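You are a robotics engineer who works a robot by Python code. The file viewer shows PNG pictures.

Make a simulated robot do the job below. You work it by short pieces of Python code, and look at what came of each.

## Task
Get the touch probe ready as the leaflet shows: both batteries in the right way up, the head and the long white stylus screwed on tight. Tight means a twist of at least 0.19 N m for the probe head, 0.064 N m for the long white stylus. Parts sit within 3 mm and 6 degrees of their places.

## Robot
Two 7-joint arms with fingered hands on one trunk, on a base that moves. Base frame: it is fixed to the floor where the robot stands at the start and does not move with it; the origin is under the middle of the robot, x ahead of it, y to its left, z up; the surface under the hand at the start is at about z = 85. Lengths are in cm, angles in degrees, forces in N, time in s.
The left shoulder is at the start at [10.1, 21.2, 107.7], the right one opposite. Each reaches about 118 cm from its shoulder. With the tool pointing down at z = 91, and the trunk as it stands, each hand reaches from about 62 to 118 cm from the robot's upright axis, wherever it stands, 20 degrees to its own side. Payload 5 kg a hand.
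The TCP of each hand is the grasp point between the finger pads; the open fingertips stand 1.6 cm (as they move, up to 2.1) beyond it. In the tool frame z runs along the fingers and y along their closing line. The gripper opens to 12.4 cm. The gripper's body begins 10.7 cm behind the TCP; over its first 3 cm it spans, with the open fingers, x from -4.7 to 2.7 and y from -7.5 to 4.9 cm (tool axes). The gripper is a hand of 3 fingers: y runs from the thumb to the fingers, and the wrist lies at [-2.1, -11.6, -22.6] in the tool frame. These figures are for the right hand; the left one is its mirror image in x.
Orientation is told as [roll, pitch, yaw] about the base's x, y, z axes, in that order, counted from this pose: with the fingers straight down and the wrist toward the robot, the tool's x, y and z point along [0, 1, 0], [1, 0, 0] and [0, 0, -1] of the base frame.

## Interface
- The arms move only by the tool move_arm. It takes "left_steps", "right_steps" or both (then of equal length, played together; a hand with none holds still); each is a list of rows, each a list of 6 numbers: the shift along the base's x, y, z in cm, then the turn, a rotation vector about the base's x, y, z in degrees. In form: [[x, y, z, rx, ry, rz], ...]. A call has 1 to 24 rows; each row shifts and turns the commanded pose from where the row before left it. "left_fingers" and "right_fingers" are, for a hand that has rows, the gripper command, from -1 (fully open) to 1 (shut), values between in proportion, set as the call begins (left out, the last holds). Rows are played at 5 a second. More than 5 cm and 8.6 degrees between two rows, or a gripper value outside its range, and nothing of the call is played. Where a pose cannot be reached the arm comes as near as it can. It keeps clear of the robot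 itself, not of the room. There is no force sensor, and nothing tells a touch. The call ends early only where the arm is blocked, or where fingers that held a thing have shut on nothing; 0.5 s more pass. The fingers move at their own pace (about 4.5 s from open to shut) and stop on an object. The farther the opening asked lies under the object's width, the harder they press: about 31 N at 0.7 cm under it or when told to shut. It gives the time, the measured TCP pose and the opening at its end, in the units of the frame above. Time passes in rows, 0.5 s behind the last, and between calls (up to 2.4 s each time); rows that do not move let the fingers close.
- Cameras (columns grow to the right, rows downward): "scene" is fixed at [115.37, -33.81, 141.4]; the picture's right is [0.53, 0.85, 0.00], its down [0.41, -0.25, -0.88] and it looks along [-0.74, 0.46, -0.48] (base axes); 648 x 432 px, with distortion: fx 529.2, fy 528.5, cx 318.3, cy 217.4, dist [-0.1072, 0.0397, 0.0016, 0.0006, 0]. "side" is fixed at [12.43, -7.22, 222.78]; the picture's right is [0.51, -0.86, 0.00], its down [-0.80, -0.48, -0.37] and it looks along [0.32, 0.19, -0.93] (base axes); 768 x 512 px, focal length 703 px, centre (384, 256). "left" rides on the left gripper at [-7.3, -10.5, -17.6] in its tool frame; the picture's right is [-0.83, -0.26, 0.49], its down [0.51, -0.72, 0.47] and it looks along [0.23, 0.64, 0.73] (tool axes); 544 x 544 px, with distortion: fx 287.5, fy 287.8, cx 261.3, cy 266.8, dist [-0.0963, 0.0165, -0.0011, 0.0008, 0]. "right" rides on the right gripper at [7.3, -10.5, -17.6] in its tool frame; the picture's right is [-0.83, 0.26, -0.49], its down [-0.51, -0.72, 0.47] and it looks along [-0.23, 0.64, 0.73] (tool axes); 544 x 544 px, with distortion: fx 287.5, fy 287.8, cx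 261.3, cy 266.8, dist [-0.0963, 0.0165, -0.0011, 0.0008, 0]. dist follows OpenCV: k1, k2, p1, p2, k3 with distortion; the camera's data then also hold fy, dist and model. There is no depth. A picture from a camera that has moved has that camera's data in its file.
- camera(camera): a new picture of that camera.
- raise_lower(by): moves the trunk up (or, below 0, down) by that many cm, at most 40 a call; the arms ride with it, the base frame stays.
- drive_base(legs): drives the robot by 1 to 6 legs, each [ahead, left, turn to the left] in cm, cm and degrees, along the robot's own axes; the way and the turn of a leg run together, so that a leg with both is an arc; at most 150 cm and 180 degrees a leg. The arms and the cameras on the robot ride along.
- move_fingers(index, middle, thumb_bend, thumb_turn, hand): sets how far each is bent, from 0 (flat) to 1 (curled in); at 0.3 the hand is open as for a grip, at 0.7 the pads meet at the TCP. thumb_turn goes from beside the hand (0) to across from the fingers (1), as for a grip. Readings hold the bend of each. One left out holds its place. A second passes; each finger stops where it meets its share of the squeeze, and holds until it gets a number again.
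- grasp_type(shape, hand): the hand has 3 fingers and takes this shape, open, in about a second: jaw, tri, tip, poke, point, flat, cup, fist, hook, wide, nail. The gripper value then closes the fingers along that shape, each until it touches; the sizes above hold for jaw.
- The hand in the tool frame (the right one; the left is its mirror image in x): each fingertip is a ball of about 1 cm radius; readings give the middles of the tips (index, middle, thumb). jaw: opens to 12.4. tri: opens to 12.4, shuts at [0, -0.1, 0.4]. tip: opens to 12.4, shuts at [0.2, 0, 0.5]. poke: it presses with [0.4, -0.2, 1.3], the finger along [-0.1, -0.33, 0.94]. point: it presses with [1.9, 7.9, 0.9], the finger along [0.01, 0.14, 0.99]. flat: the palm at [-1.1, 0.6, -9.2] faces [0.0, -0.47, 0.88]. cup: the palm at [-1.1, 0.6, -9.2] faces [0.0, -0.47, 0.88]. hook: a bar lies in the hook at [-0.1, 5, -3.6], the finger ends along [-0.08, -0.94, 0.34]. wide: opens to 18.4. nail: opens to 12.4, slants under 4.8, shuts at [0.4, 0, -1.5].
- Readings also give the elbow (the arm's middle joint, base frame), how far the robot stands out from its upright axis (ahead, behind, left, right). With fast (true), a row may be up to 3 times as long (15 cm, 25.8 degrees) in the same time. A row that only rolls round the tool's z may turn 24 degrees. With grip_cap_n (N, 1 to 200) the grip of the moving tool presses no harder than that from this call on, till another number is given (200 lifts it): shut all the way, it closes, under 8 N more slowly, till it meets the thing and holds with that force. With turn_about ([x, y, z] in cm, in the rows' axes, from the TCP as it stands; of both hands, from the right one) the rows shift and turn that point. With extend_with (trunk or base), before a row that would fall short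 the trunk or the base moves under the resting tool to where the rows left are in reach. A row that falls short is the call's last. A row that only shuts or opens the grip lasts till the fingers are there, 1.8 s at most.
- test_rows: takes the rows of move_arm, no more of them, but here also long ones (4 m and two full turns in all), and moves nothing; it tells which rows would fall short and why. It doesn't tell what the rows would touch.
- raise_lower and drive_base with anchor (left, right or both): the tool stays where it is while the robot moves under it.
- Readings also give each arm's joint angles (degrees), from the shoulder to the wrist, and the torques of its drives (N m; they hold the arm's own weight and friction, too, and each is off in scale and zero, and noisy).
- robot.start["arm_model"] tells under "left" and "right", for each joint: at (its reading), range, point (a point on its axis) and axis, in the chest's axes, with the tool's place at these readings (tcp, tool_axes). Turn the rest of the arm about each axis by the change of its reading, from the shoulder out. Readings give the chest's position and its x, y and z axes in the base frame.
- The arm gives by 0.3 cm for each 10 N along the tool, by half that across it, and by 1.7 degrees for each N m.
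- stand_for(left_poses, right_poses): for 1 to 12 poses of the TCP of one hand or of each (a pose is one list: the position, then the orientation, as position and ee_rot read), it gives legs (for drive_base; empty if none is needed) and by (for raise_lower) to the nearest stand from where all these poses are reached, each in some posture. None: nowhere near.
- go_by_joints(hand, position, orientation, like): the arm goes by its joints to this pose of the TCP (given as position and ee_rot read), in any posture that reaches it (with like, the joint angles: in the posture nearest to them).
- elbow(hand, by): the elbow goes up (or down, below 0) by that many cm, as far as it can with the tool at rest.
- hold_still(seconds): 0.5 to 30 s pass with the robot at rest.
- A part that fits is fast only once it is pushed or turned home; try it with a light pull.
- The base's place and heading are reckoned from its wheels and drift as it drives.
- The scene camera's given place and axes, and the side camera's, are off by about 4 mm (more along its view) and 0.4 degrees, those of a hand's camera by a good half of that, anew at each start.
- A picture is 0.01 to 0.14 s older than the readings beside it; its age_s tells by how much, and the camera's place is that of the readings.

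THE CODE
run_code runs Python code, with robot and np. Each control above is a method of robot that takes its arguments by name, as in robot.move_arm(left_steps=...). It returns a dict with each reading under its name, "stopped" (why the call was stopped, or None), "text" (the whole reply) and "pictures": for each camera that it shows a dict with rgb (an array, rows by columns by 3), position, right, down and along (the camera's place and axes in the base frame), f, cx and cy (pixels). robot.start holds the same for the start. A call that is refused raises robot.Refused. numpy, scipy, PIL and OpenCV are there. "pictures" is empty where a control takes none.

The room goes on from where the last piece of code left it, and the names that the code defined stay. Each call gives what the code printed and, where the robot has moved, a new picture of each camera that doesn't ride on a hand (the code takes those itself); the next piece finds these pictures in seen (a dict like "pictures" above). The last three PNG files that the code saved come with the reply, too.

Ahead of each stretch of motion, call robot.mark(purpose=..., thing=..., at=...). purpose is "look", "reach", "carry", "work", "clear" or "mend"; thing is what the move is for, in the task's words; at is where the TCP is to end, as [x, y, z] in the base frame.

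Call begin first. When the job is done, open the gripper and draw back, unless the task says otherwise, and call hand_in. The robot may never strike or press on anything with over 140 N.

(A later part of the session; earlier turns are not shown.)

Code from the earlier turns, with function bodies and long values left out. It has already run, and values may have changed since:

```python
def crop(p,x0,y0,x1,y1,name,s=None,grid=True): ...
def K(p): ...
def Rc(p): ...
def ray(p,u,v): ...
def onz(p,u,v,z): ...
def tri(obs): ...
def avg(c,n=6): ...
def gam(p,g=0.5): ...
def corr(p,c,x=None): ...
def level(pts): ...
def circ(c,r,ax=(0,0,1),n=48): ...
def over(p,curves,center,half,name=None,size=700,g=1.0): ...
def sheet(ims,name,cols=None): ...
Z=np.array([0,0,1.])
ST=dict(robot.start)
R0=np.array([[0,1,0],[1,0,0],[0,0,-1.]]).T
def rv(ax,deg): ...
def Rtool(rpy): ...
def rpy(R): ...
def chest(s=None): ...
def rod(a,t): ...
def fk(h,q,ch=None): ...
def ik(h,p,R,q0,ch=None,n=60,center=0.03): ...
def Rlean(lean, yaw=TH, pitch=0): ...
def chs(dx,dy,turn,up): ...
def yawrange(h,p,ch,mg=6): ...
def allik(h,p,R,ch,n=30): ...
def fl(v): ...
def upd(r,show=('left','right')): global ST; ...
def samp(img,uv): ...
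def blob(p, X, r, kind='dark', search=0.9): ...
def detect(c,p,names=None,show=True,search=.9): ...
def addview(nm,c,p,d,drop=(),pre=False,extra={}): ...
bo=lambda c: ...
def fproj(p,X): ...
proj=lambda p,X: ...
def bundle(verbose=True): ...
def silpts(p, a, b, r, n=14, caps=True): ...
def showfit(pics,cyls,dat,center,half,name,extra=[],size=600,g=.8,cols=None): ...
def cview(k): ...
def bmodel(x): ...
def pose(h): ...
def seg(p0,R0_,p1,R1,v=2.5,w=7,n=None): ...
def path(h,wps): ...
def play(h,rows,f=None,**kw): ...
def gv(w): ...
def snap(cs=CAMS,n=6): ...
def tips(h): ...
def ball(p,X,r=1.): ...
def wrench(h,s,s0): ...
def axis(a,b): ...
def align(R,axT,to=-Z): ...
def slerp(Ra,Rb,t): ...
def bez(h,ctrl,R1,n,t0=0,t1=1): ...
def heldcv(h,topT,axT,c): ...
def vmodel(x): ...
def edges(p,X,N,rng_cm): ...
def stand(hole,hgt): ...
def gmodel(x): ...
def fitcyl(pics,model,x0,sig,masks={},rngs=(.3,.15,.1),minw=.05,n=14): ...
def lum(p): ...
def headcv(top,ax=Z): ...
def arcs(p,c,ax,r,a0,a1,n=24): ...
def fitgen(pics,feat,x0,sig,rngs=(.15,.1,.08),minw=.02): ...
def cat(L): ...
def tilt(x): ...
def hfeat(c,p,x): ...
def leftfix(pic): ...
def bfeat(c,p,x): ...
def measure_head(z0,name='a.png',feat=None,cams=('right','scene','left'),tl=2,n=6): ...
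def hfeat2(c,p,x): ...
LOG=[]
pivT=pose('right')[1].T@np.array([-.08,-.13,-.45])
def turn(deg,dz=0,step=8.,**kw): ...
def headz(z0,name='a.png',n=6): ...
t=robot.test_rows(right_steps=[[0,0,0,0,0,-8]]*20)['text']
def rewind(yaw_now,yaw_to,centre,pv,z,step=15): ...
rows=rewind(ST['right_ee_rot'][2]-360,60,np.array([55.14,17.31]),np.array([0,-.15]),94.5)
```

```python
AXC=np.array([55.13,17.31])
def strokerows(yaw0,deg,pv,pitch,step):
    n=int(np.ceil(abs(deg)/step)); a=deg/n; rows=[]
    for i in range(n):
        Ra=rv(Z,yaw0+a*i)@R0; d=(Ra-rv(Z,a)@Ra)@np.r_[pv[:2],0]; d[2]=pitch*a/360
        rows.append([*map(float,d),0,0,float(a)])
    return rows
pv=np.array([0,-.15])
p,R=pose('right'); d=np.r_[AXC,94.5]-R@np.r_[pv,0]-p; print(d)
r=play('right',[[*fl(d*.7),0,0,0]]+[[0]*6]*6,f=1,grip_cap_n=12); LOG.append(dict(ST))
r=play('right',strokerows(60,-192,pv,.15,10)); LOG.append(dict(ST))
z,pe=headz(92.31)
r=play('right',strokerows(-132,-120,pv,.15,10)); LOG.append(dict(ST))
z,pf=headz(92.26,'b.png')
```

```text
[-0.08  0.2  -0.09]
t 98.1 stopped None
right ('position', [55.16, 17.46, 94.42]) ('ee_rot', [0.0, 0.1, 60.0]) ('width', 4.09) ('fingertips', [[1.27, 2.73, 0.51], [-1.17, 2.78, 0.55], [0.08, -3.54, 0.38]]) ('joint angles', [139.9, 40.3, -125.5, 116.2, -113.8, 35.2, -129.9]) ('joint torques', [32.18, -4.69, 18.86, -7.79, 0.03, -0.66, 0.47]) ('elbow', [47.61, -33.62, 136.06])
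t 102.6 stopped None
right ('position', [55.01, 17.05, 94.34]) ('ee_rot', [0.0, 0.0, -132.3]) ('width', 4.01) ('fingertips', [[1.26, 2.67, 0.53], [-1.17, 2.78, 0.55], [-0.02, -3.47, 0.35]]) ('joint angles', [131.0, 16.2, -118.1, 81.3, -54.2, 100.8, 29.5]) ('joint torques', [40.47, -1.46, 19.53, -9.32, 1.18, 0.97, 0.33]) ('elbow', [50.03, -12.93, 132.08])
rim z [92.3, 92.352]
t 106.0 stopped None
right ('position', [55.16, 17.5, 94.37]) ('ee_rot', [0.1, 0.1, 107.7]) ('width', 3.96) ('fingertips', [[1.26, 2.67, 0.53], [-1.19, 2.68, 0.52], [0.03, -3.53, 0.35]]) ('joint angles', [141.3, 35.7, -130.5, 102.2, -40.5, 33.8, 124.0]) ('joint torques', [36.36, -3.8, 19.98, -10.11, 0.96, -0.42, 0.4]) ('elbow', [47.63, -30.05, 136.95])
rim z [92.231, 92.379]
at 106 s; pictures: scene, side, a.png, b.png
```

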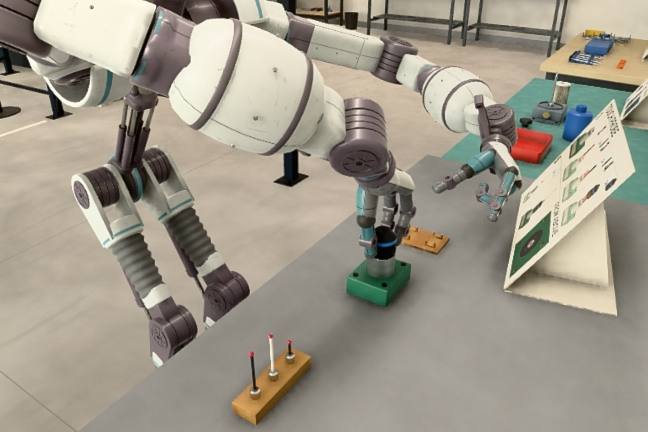

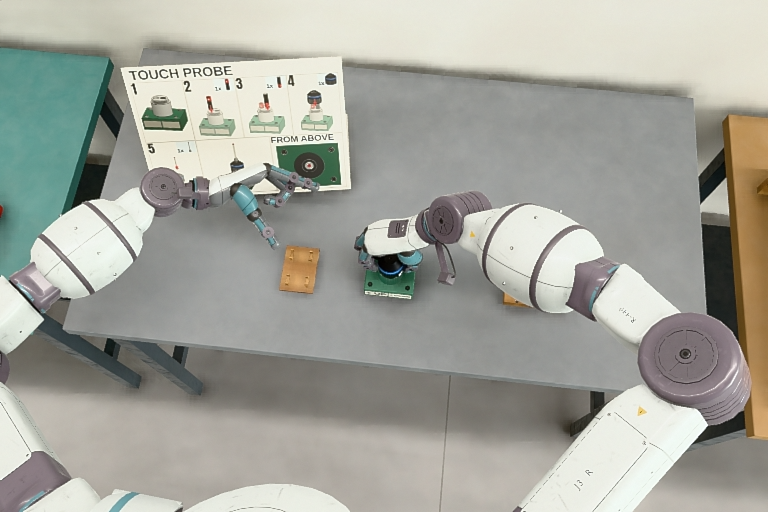

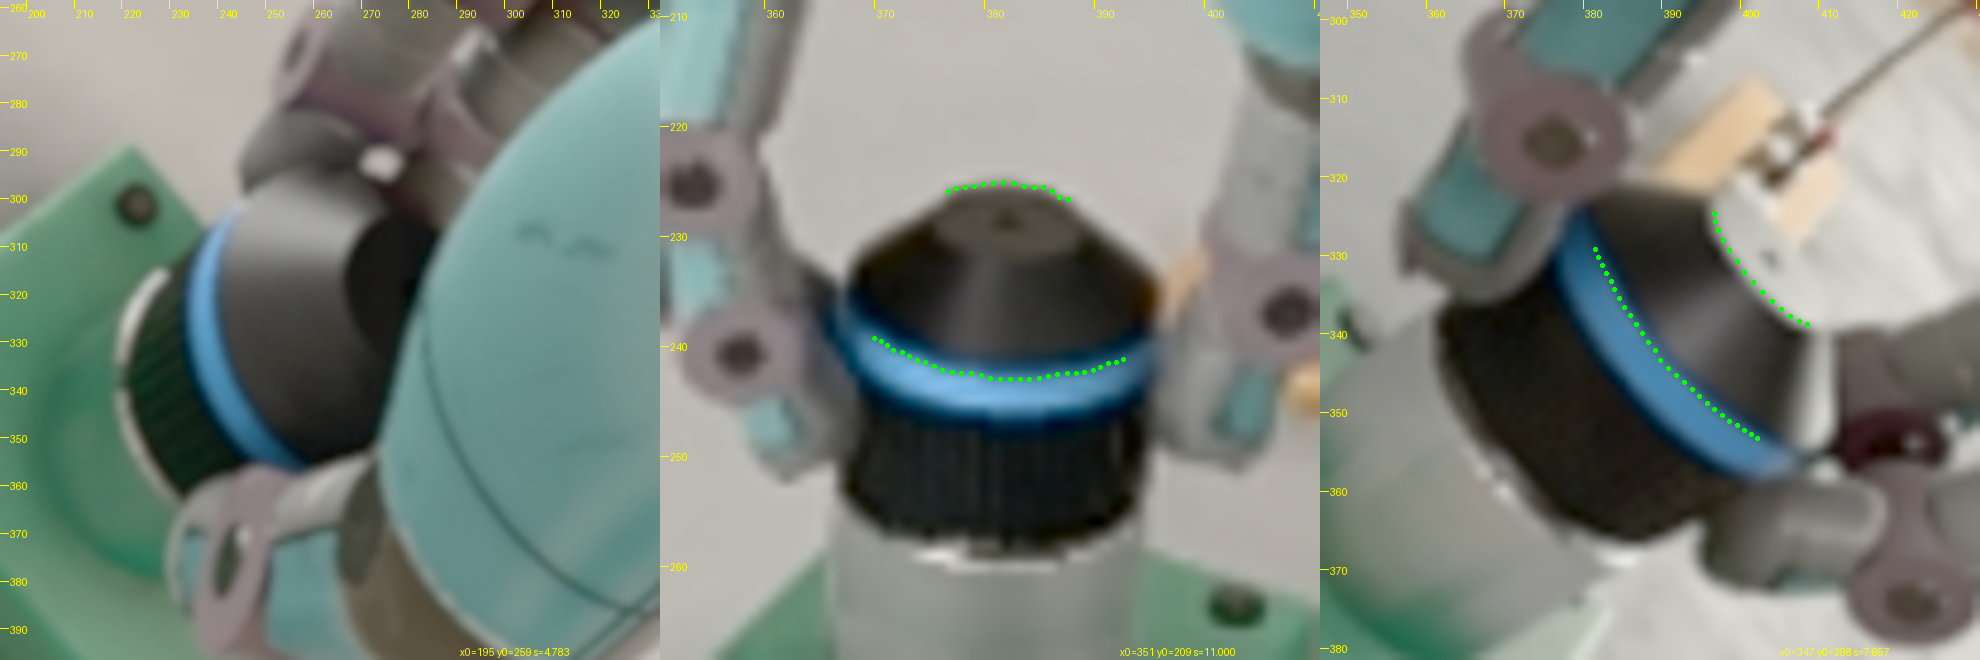

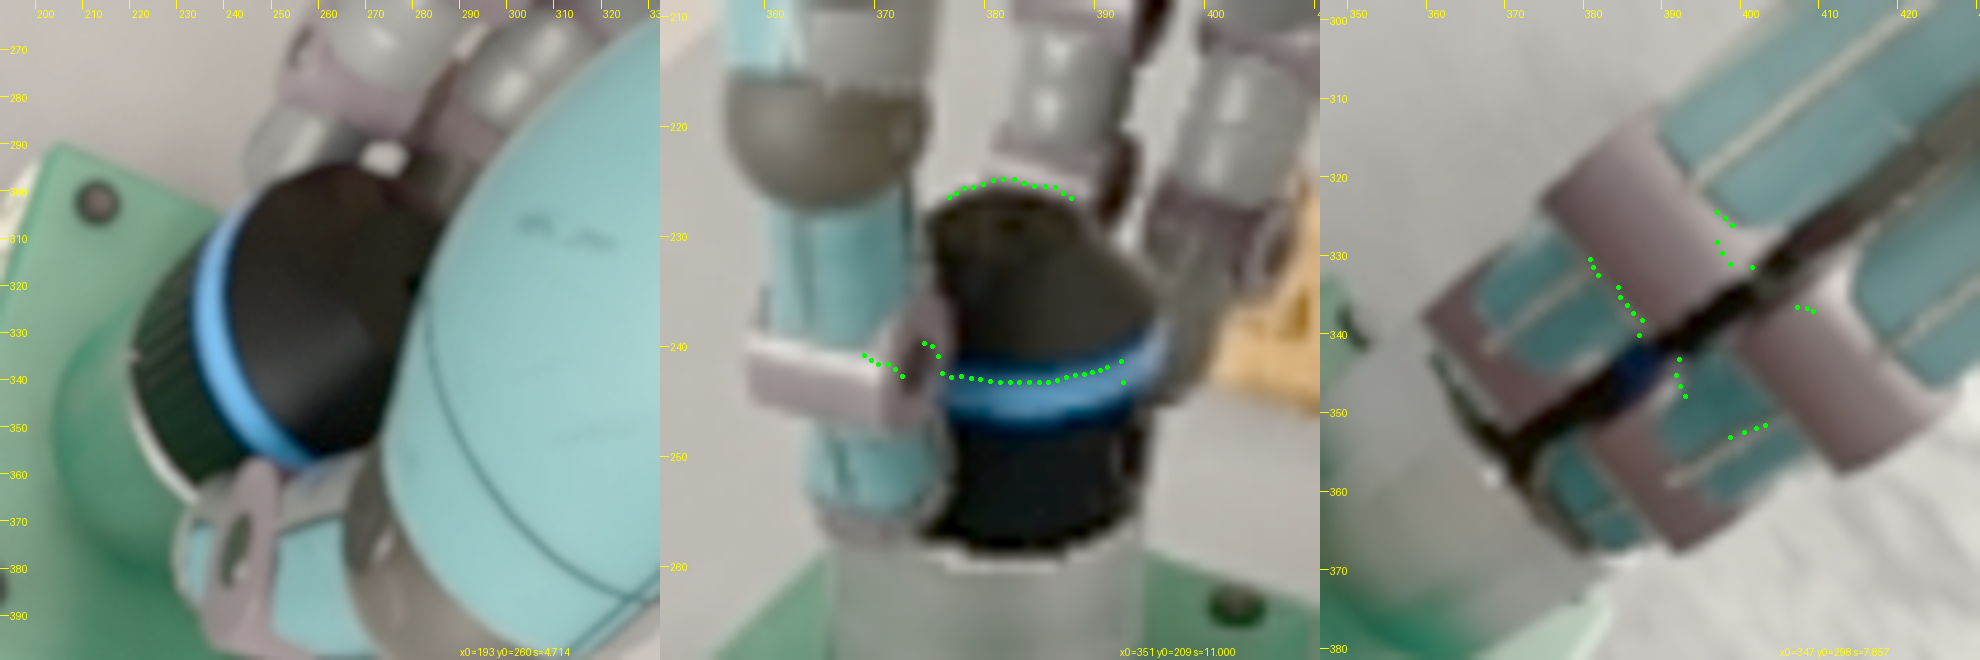

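```python
r=play('right',[[0,0,0,0,0,0]],f=gv(7.0)); LOG.append(dict(ST))
r=play('right',strokerows(-252,312,pv,0,16)); LOG.append(dict(ST))
z,pg=headz(92.27)
r=play('right',[[0]*6],f=1,grip_cap_n=12); LOG.append(dict(ST))
r=play('right',strokerows(60,-192,pv,.15,10)); LOG.append(dict(ST))
z,ph=headz(92.19,'b.png')
```

```text
t 108.2 stopped None
right ('position', [55.16, 17.5, 94.42]) ('ee_rot', [0.1, 0.2, 107.7]) ('width', 7.0) ('fingertips', [[1.25, 4.34, 0.48], [-1.16, 4.55, 0.51], [0.04, -4.62, 0.34]]) ('joint angles', [141.3, 35.6, -130.5, 102.2, -40.5, 33.8, 124.1]) ('joint torques', [35.18, -5.42, 18.52, -9.59, 0.8, -0.38, 0.44]) ('elbow', [47.86, -30.32, 137.31])
t 112.9 stopped None
right ('position', [55.35, 17.46, 94.41]) ('ee_rot', [0.1, 0.3, 60.0]) ('width', 7.01) ('fingertips', [[1.25, 4.34, 0.48], [-1.16, 4.55, 0.51], [0.04, -4.62, 0.34]]) ('joint angles', [143.1, 38.5, -129.6, 116.2, -113.7, 32.3, -127.8]) ('joint torques', [33.07, -5.21, 18.13, -8.62, 0.1, -0.64, 0.44]) ('elbow', [46.98, -32.56, 137.72])
rim z [92.245, 92.302]
t 114.8 stopped None
right ('position', [55.34, 17.48, 94.36]) ('ee_rot', [0.2, 0.3, 60.0]) ('width', 4.0) ('fingertips', [[1.15, 2.64, 0.49], [-1.27, 2.76, 0.47], [0.0, -3.46, 0.3]]) ('joint angles', [143.1, 38.5, -129.6, 116.1, -113.7, 32.2, -127.8]) ('joint torques', [33.61, -5.11, 18.67, -8.75, 0.11, -0.55, 0.42]) ('elbow', [46.98, -32.56, 137.72])
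t 119.1 stopped None
right ('position', [55.06, 17.07, 94.4]) ('ee_rot', [0.4, -0.2, -132.0]) ('width', 3.94) ('fingertips', [[1.3, 2.83, 0.46], [-1.27, 2.76, 0.47], [0.04, -3.41, 0.28]]) ('joint angles', [129.0, 16.8, -115.0, 81.1, -56.5, 103.0, 30.7]) ('joint torques', [41.52, -2.62, 20.56, -9.02, 1.06, 0.46, 0.22]) ('elbow', [50.46, -13.21, 130.57])
rim z [92.17, 92.229]
at 119 s; pictures: scene, side, a.png, b.png
```

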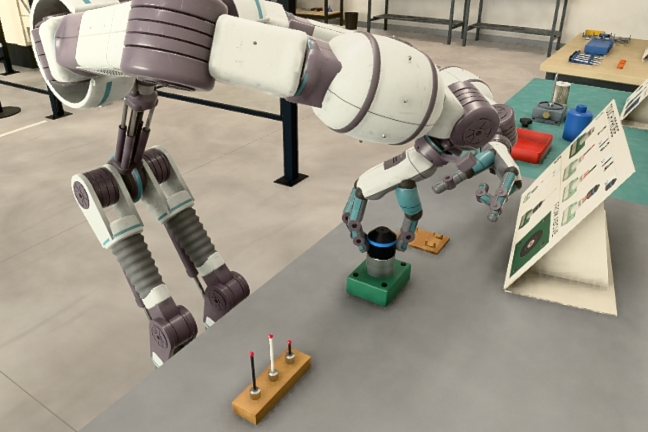

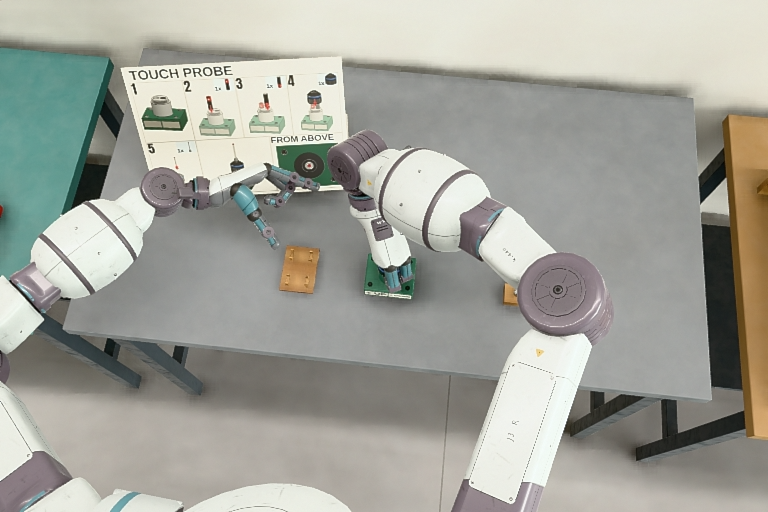

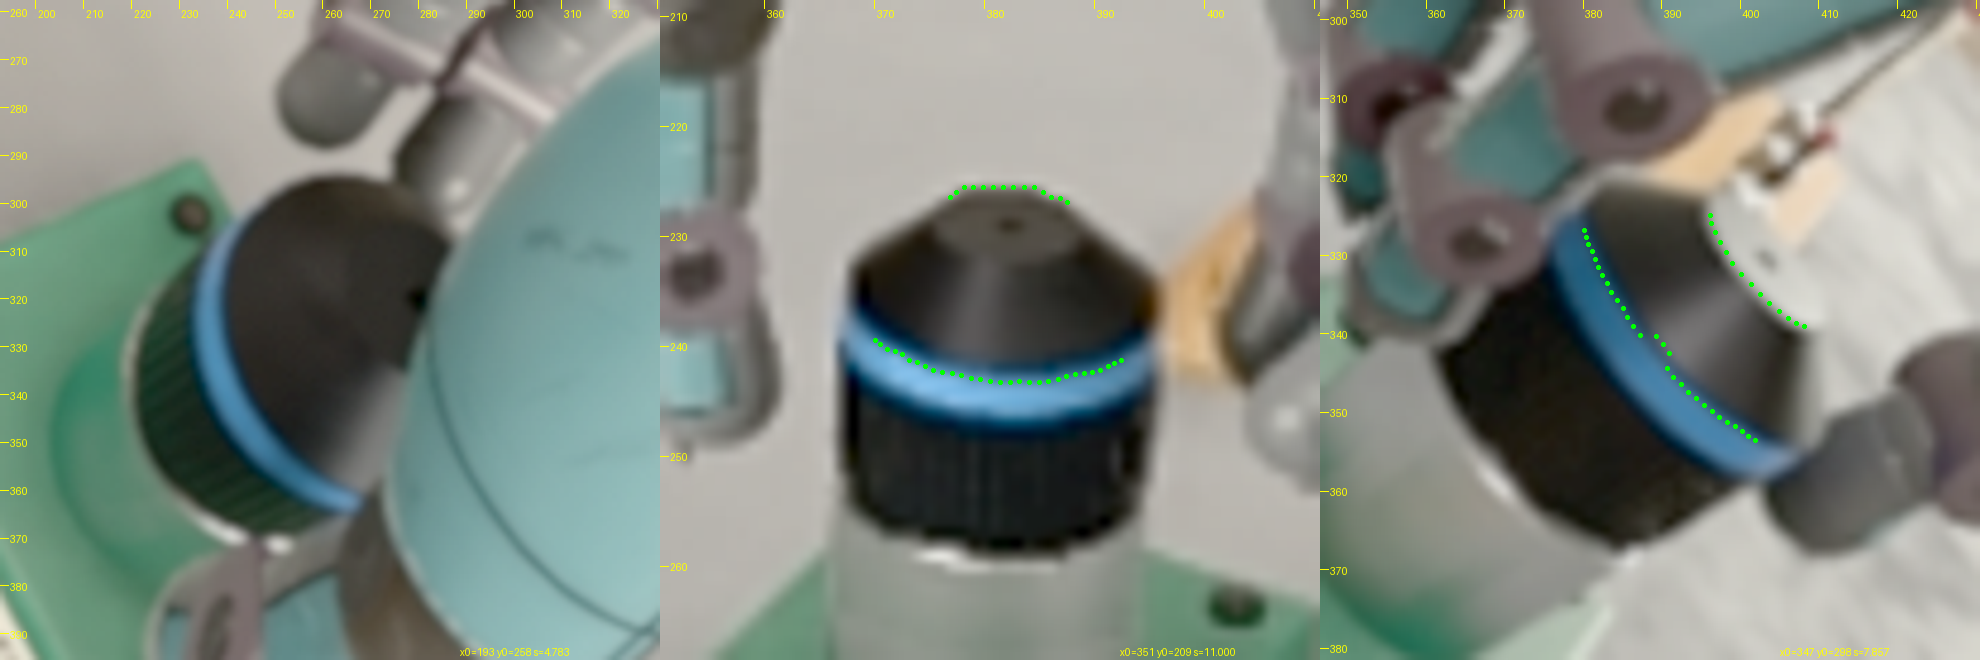

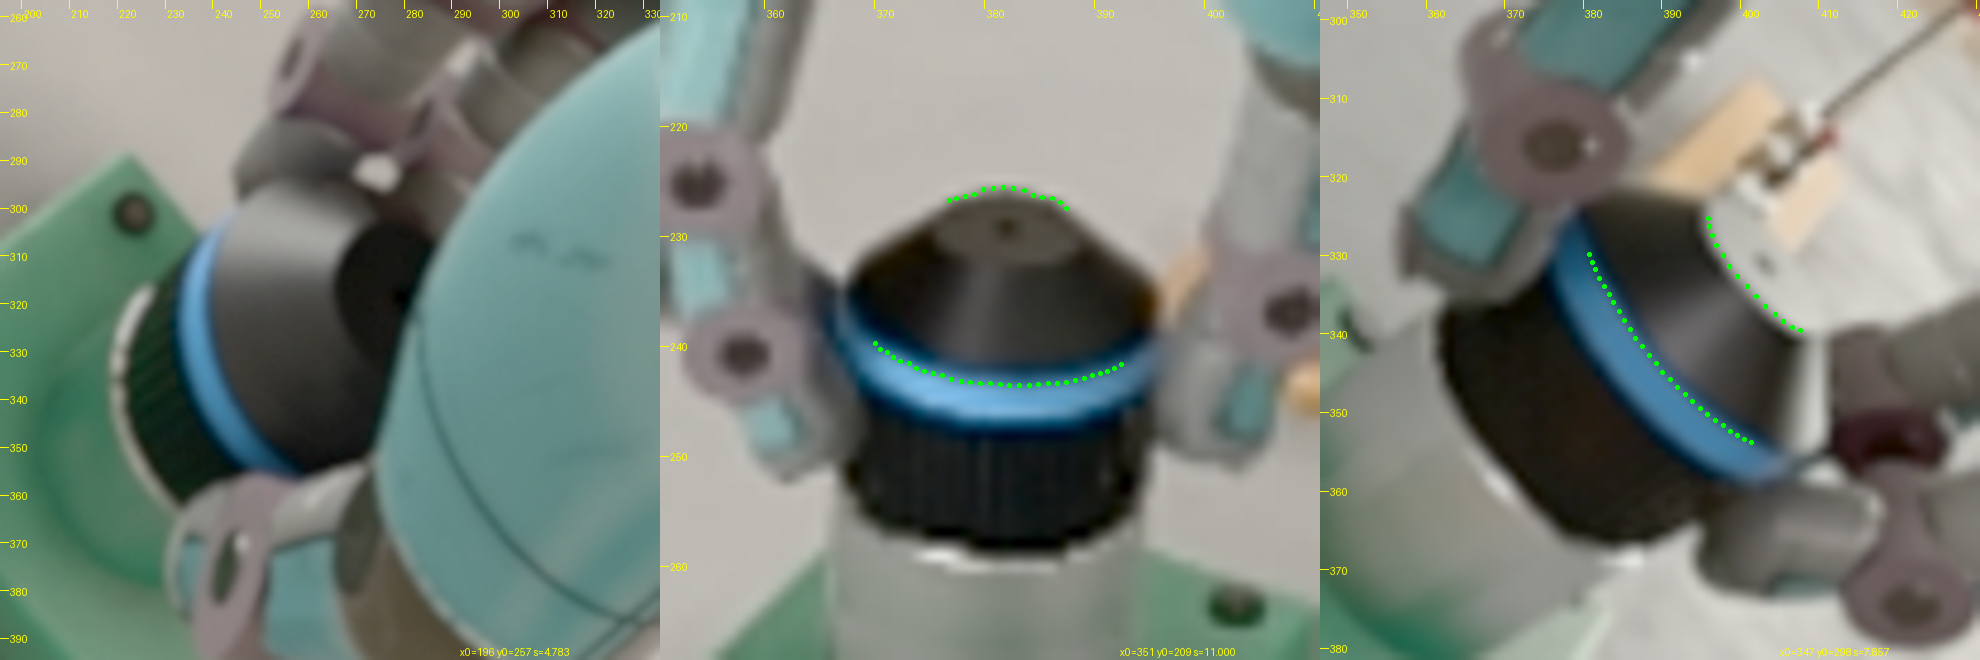

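```python
rows=strokerows(-132,-60,pv,.15,8.6); rows[0][2]-=.1
r=play('right',rows); LOG.append(dict(ST))
z,pi1=headz(92.16)
def twist(s=None):
    t=np.array((s or ST)['right_fingertips']); return (t[0,0]+t[1,0])/2-t[2,0]
print('twist',twist())
if abs(twist())<.25:
    r=play('right',strokerows(-192,-60,pv,.15,8.6)); LOG.append(dict(ST)); print('twist',twist())
    z,pi2=headz(92.13,'b.png')
```

```text
t 120.8 stopped None
right ('position', [55.11, 17.13, 94.4]) ('ee_rot', [0.2, 0.2, 167.8]) ('width', 3.95) ('fingertips', [[1.33, 2.71, 0.53], [-1.27, 2.76, 0.47], [-0.11, -3.4, 0.32]]) ('joint angles', [129.3, 27.3, -115.5, 83.8, -39.7, 78.5, 74.6]) ('joint torques', [40.0, -2.64, 20.61, -9.08, 1.53, 0.51, 0.4]) ('elbow', [50.79, -22.02, 130.24])
rim z [92.17, 92.145]
twist 0.14
t 122.6 stopped None
right ('position', [55.19, 17.44, 94.27]) ('ee_rot', [0.3, 0.0, 107.7]) ('width', 3.96) ('fingertips', [[1.33, 2.71, 0.53], [-1.27, 2.76, 0.47], [-0.01, -3.42, 0.31]]) ('joint angles', [139.8, 36.8, -128.0, 102.0, -43.2, 35.3, 126.1]) ('joint torques', [36.41, -3.58, 18.99, -11.03, 0.67, -0.69, 0.32]) ('elbow', [48.11, -30.77, 136.04])
twist 0.04000000000000003
rim z [92.112, 92.253]
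at 123 s; pictures: scene, side, a.png, b.png
```

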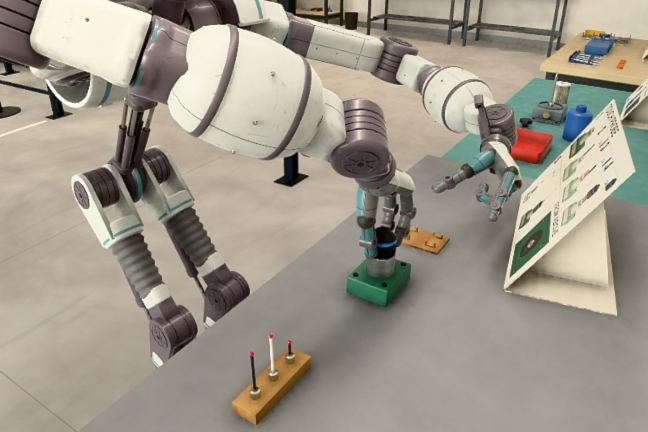

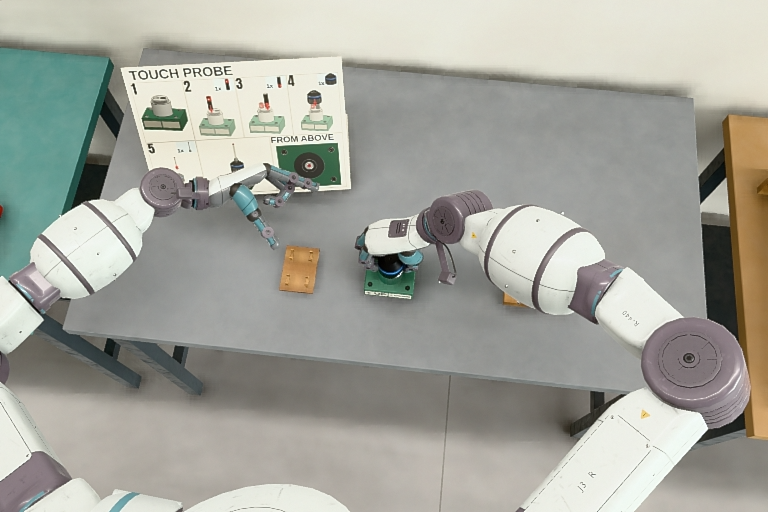

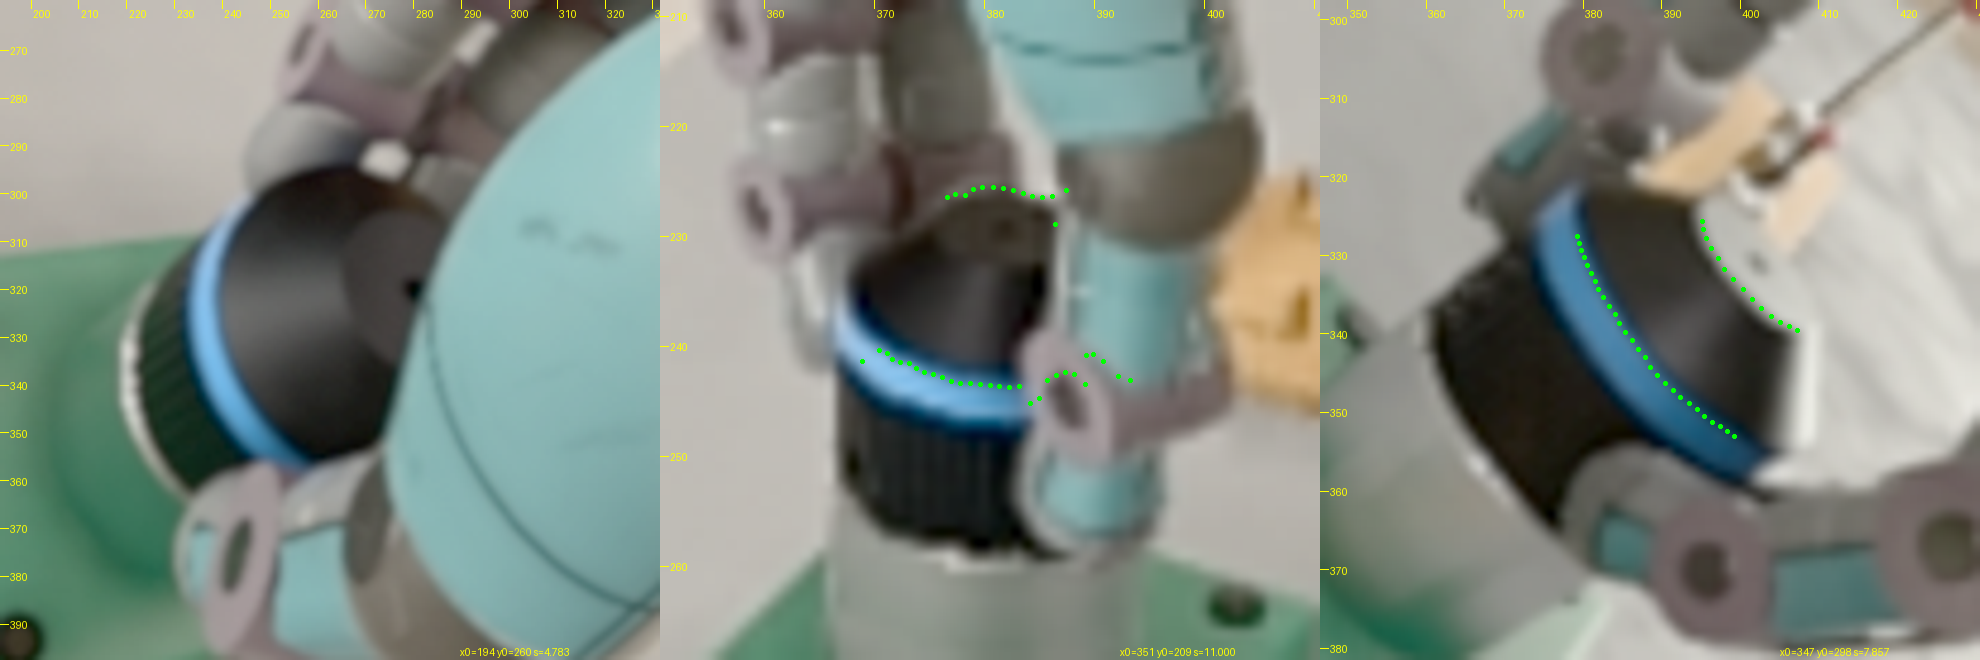

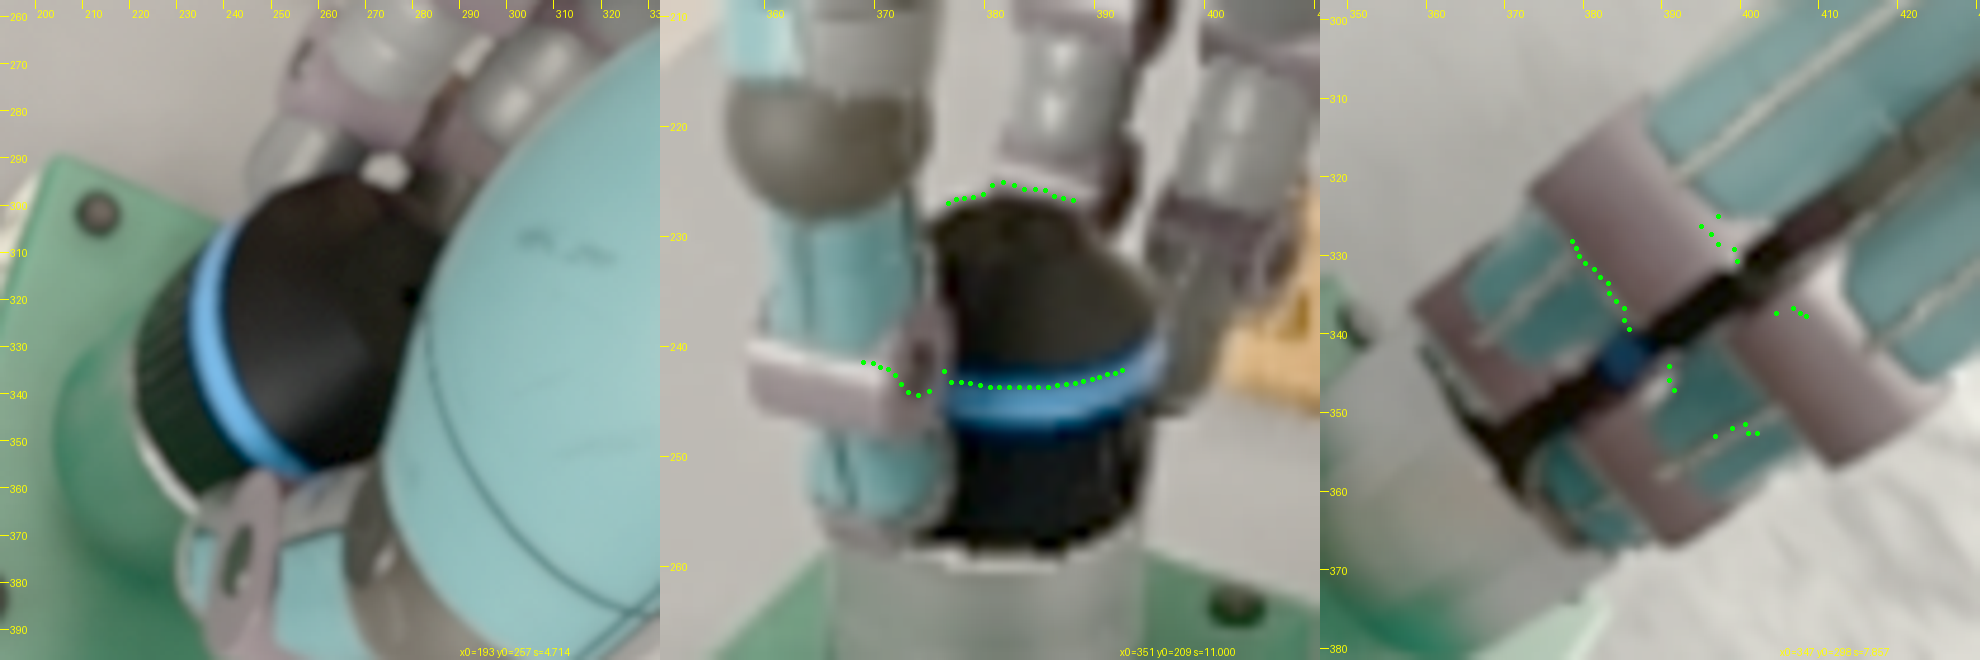

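```python
r=play('right',[[0,0,0,0,0,0]],f=gv(7.0)); LOG.append(dict(ST))
rows=strokerows(-252,312,pv,0,16); rows[0][2]-=.08; rows[-1][0]-=.08
r=play('right',rows); LOG.append(dict(ST))
z,pj=headz(92.14)
r=play('right',[[0]*6],f=1,grip_cap_n=12); LOG.append(dict(ST))
yaw=60; ims=[]; RP=[avg('right',4)]
for k in range(5):
    rows=strokerows(yaw,-40,pv,.15,8); 
    r=play('right',rows); LOG.append(dict(ST)); yaw-=40; RP.append(avg('right',4))
    print('yaw',yaw,'twist',twist())
    if abs(twist())>.22 or r['stopped'] or abs(ST['right_joint torques'][6]-.45)>.33: break
z,pk=headz(92.08,'b.png')
sheet([crop(gam(q,.5),210,275,310,395,'t.png',s=5,grid=False) for q in RP],'c.png',3)
import os; os.remove('t.png')
```

```text
t 124.1 stopped None
right ('position', [55.2, 17.29, 94.4]) ('ee_rot', [0.2, 0.1, 107.9]) ('width', 6.94) ('fingertips', [[1.27, 4.52, 0.51], [-1.3, 4.53, 0.51], [0.0, -4.65, 0.36]]) ('joint angles', [139.8, 36.8, -128.0, 101.9, -43.2, 35.5, 125.9]) ('joint torques', [35.42, -5.32, 18.98, -9.04, 0.91, -0.35, 0.46]) ('elbow', [47.99, -30.98, 136.01])
t 128.8 stopped None
right ('position', [55.24, 17.26, 94.28]) ('ee_rot', [-0.1, 0.2, 60.1]) ('width', 6.94) ('fingertips', [[1.27, 4.52, 0.51], [-1.3, 4.53, 0.51], [0.0, -4.65, 0.36]]) ('joint angles', [142.0, 39.0, -128.6, 116.2, -114.1, 33.1, -128.3]) ('joint torques', [32.7, -5.75, 18.32, -8.04, 0.03, -0.62, 0.52]) ('elbow', [47.22, -32.9, 137.18])
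rim z [92.113, 92.174]
t 130.7 stopped None
right ('position', [55.2, 17.27, 94.25]) ('ee_rot', [0.0, 0.2, 60.1]) ('width', 4.04) ('fingertips', [[1.25, 2.86, 0.43], [-1.28, 2.85, 0.51], [0.0, -3.44, 0.45]]) ('joint angles', [142.0, 39.1, -128.5, 116.2, -114.1, 33.0, -128.2]) ('joint torques', [33.06, -4.8, 18.71, -8.77, 0.09, -0.58, 0.42]) ('elbow', [47.06, -32.71, 137.1])
t 132.1 stopped None
right ('position', [55.25, 17.46, 94.36]) ('ee_rot', [0.1, 0.0, 19.7]) ('width', 4.07) ('fingertips', [[1.25, 2.86, 0.43], [-1.28, 2.85, 0.51], [-0.06, -3.42, 0.35]]) ('joint angles', [136.0, 35.5, -119.4, 120.1, -126.6, 66.0, -82.5]) ('joint torques', [33.99, -3.32, 19.15, -7.95, -0.54, 0.06, 0.56]) ('elbow', [48.91, -29.48, 133.92])
yaw 20 twist 0.044999999999999984
t 133.6 stopped None
right ('position', [55.33, 17.34, 94.41]) ('ee_rot', [0.0, 0.4, -19.9]) ('width', 4.06) ('fingertips', [[1.25, 2.86, 0.43], [-1.28, 2.85, 0.51], [0.0, -3.42, 0.43]]) ('joint angles', [133.1, 26.6, -115.2, 114.1, -114.1, 90.5, -50.5]) ('joint torques', [35.91, -0.86, 18.47, -7.62, -0.39, 1.08, 0.38]) ('elbow', [50.14, -21.68, 133.2])
yaw -20 twist -0.015000000000000013
t 135.1 stopped None
right ('position', [55.26, 17.06, 94.17]) ('ee_rot', [-0.2, 0.3, -59.9]) ('width', 4.06) ('fingertips', [[1.25, 2.86, 0.43], [-1.28, 2.85, 0.51], [0.0, -3.42, 0.43]]) ('joint angles', [132.8, 18.4, -116.1, 101.5, -92.5, 101.4, -20.7]) ('joint torques', [36.08, -0.39, 17.99, -8.34, 0.09, 0.89, 0.39]) ('elbow', [50.08, -14.93, 133.65])
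yaw -60 twist -0.015000000000000013
t 136.5 stopped None
right ('position', [55.31, 17.04, 94.19]) ('ee_rot', [0.3, 0.1, -99.7]) ('width', 3.98) ('fingertips', [[1.28, 2.73, 0.51], [-1.13, 3.0, 0.52], [-0.35, -3.45, 0.33]]) ('joint angles', [131.6, 15.1, -117.0, 88.5, -70.8, 104.4, 7.0]) ('joint torques', [38.76, -1.28, 19.01, -8.29, 1.24, 1.12, 0.54]) ('elbow', [49.73, -12.23, 132.75])
yaw -100 twist 0.42500000000000004
rim z [92.057, 92.14]
at 136 s; pictures: scene, side, a.png, b.png, c.png
```

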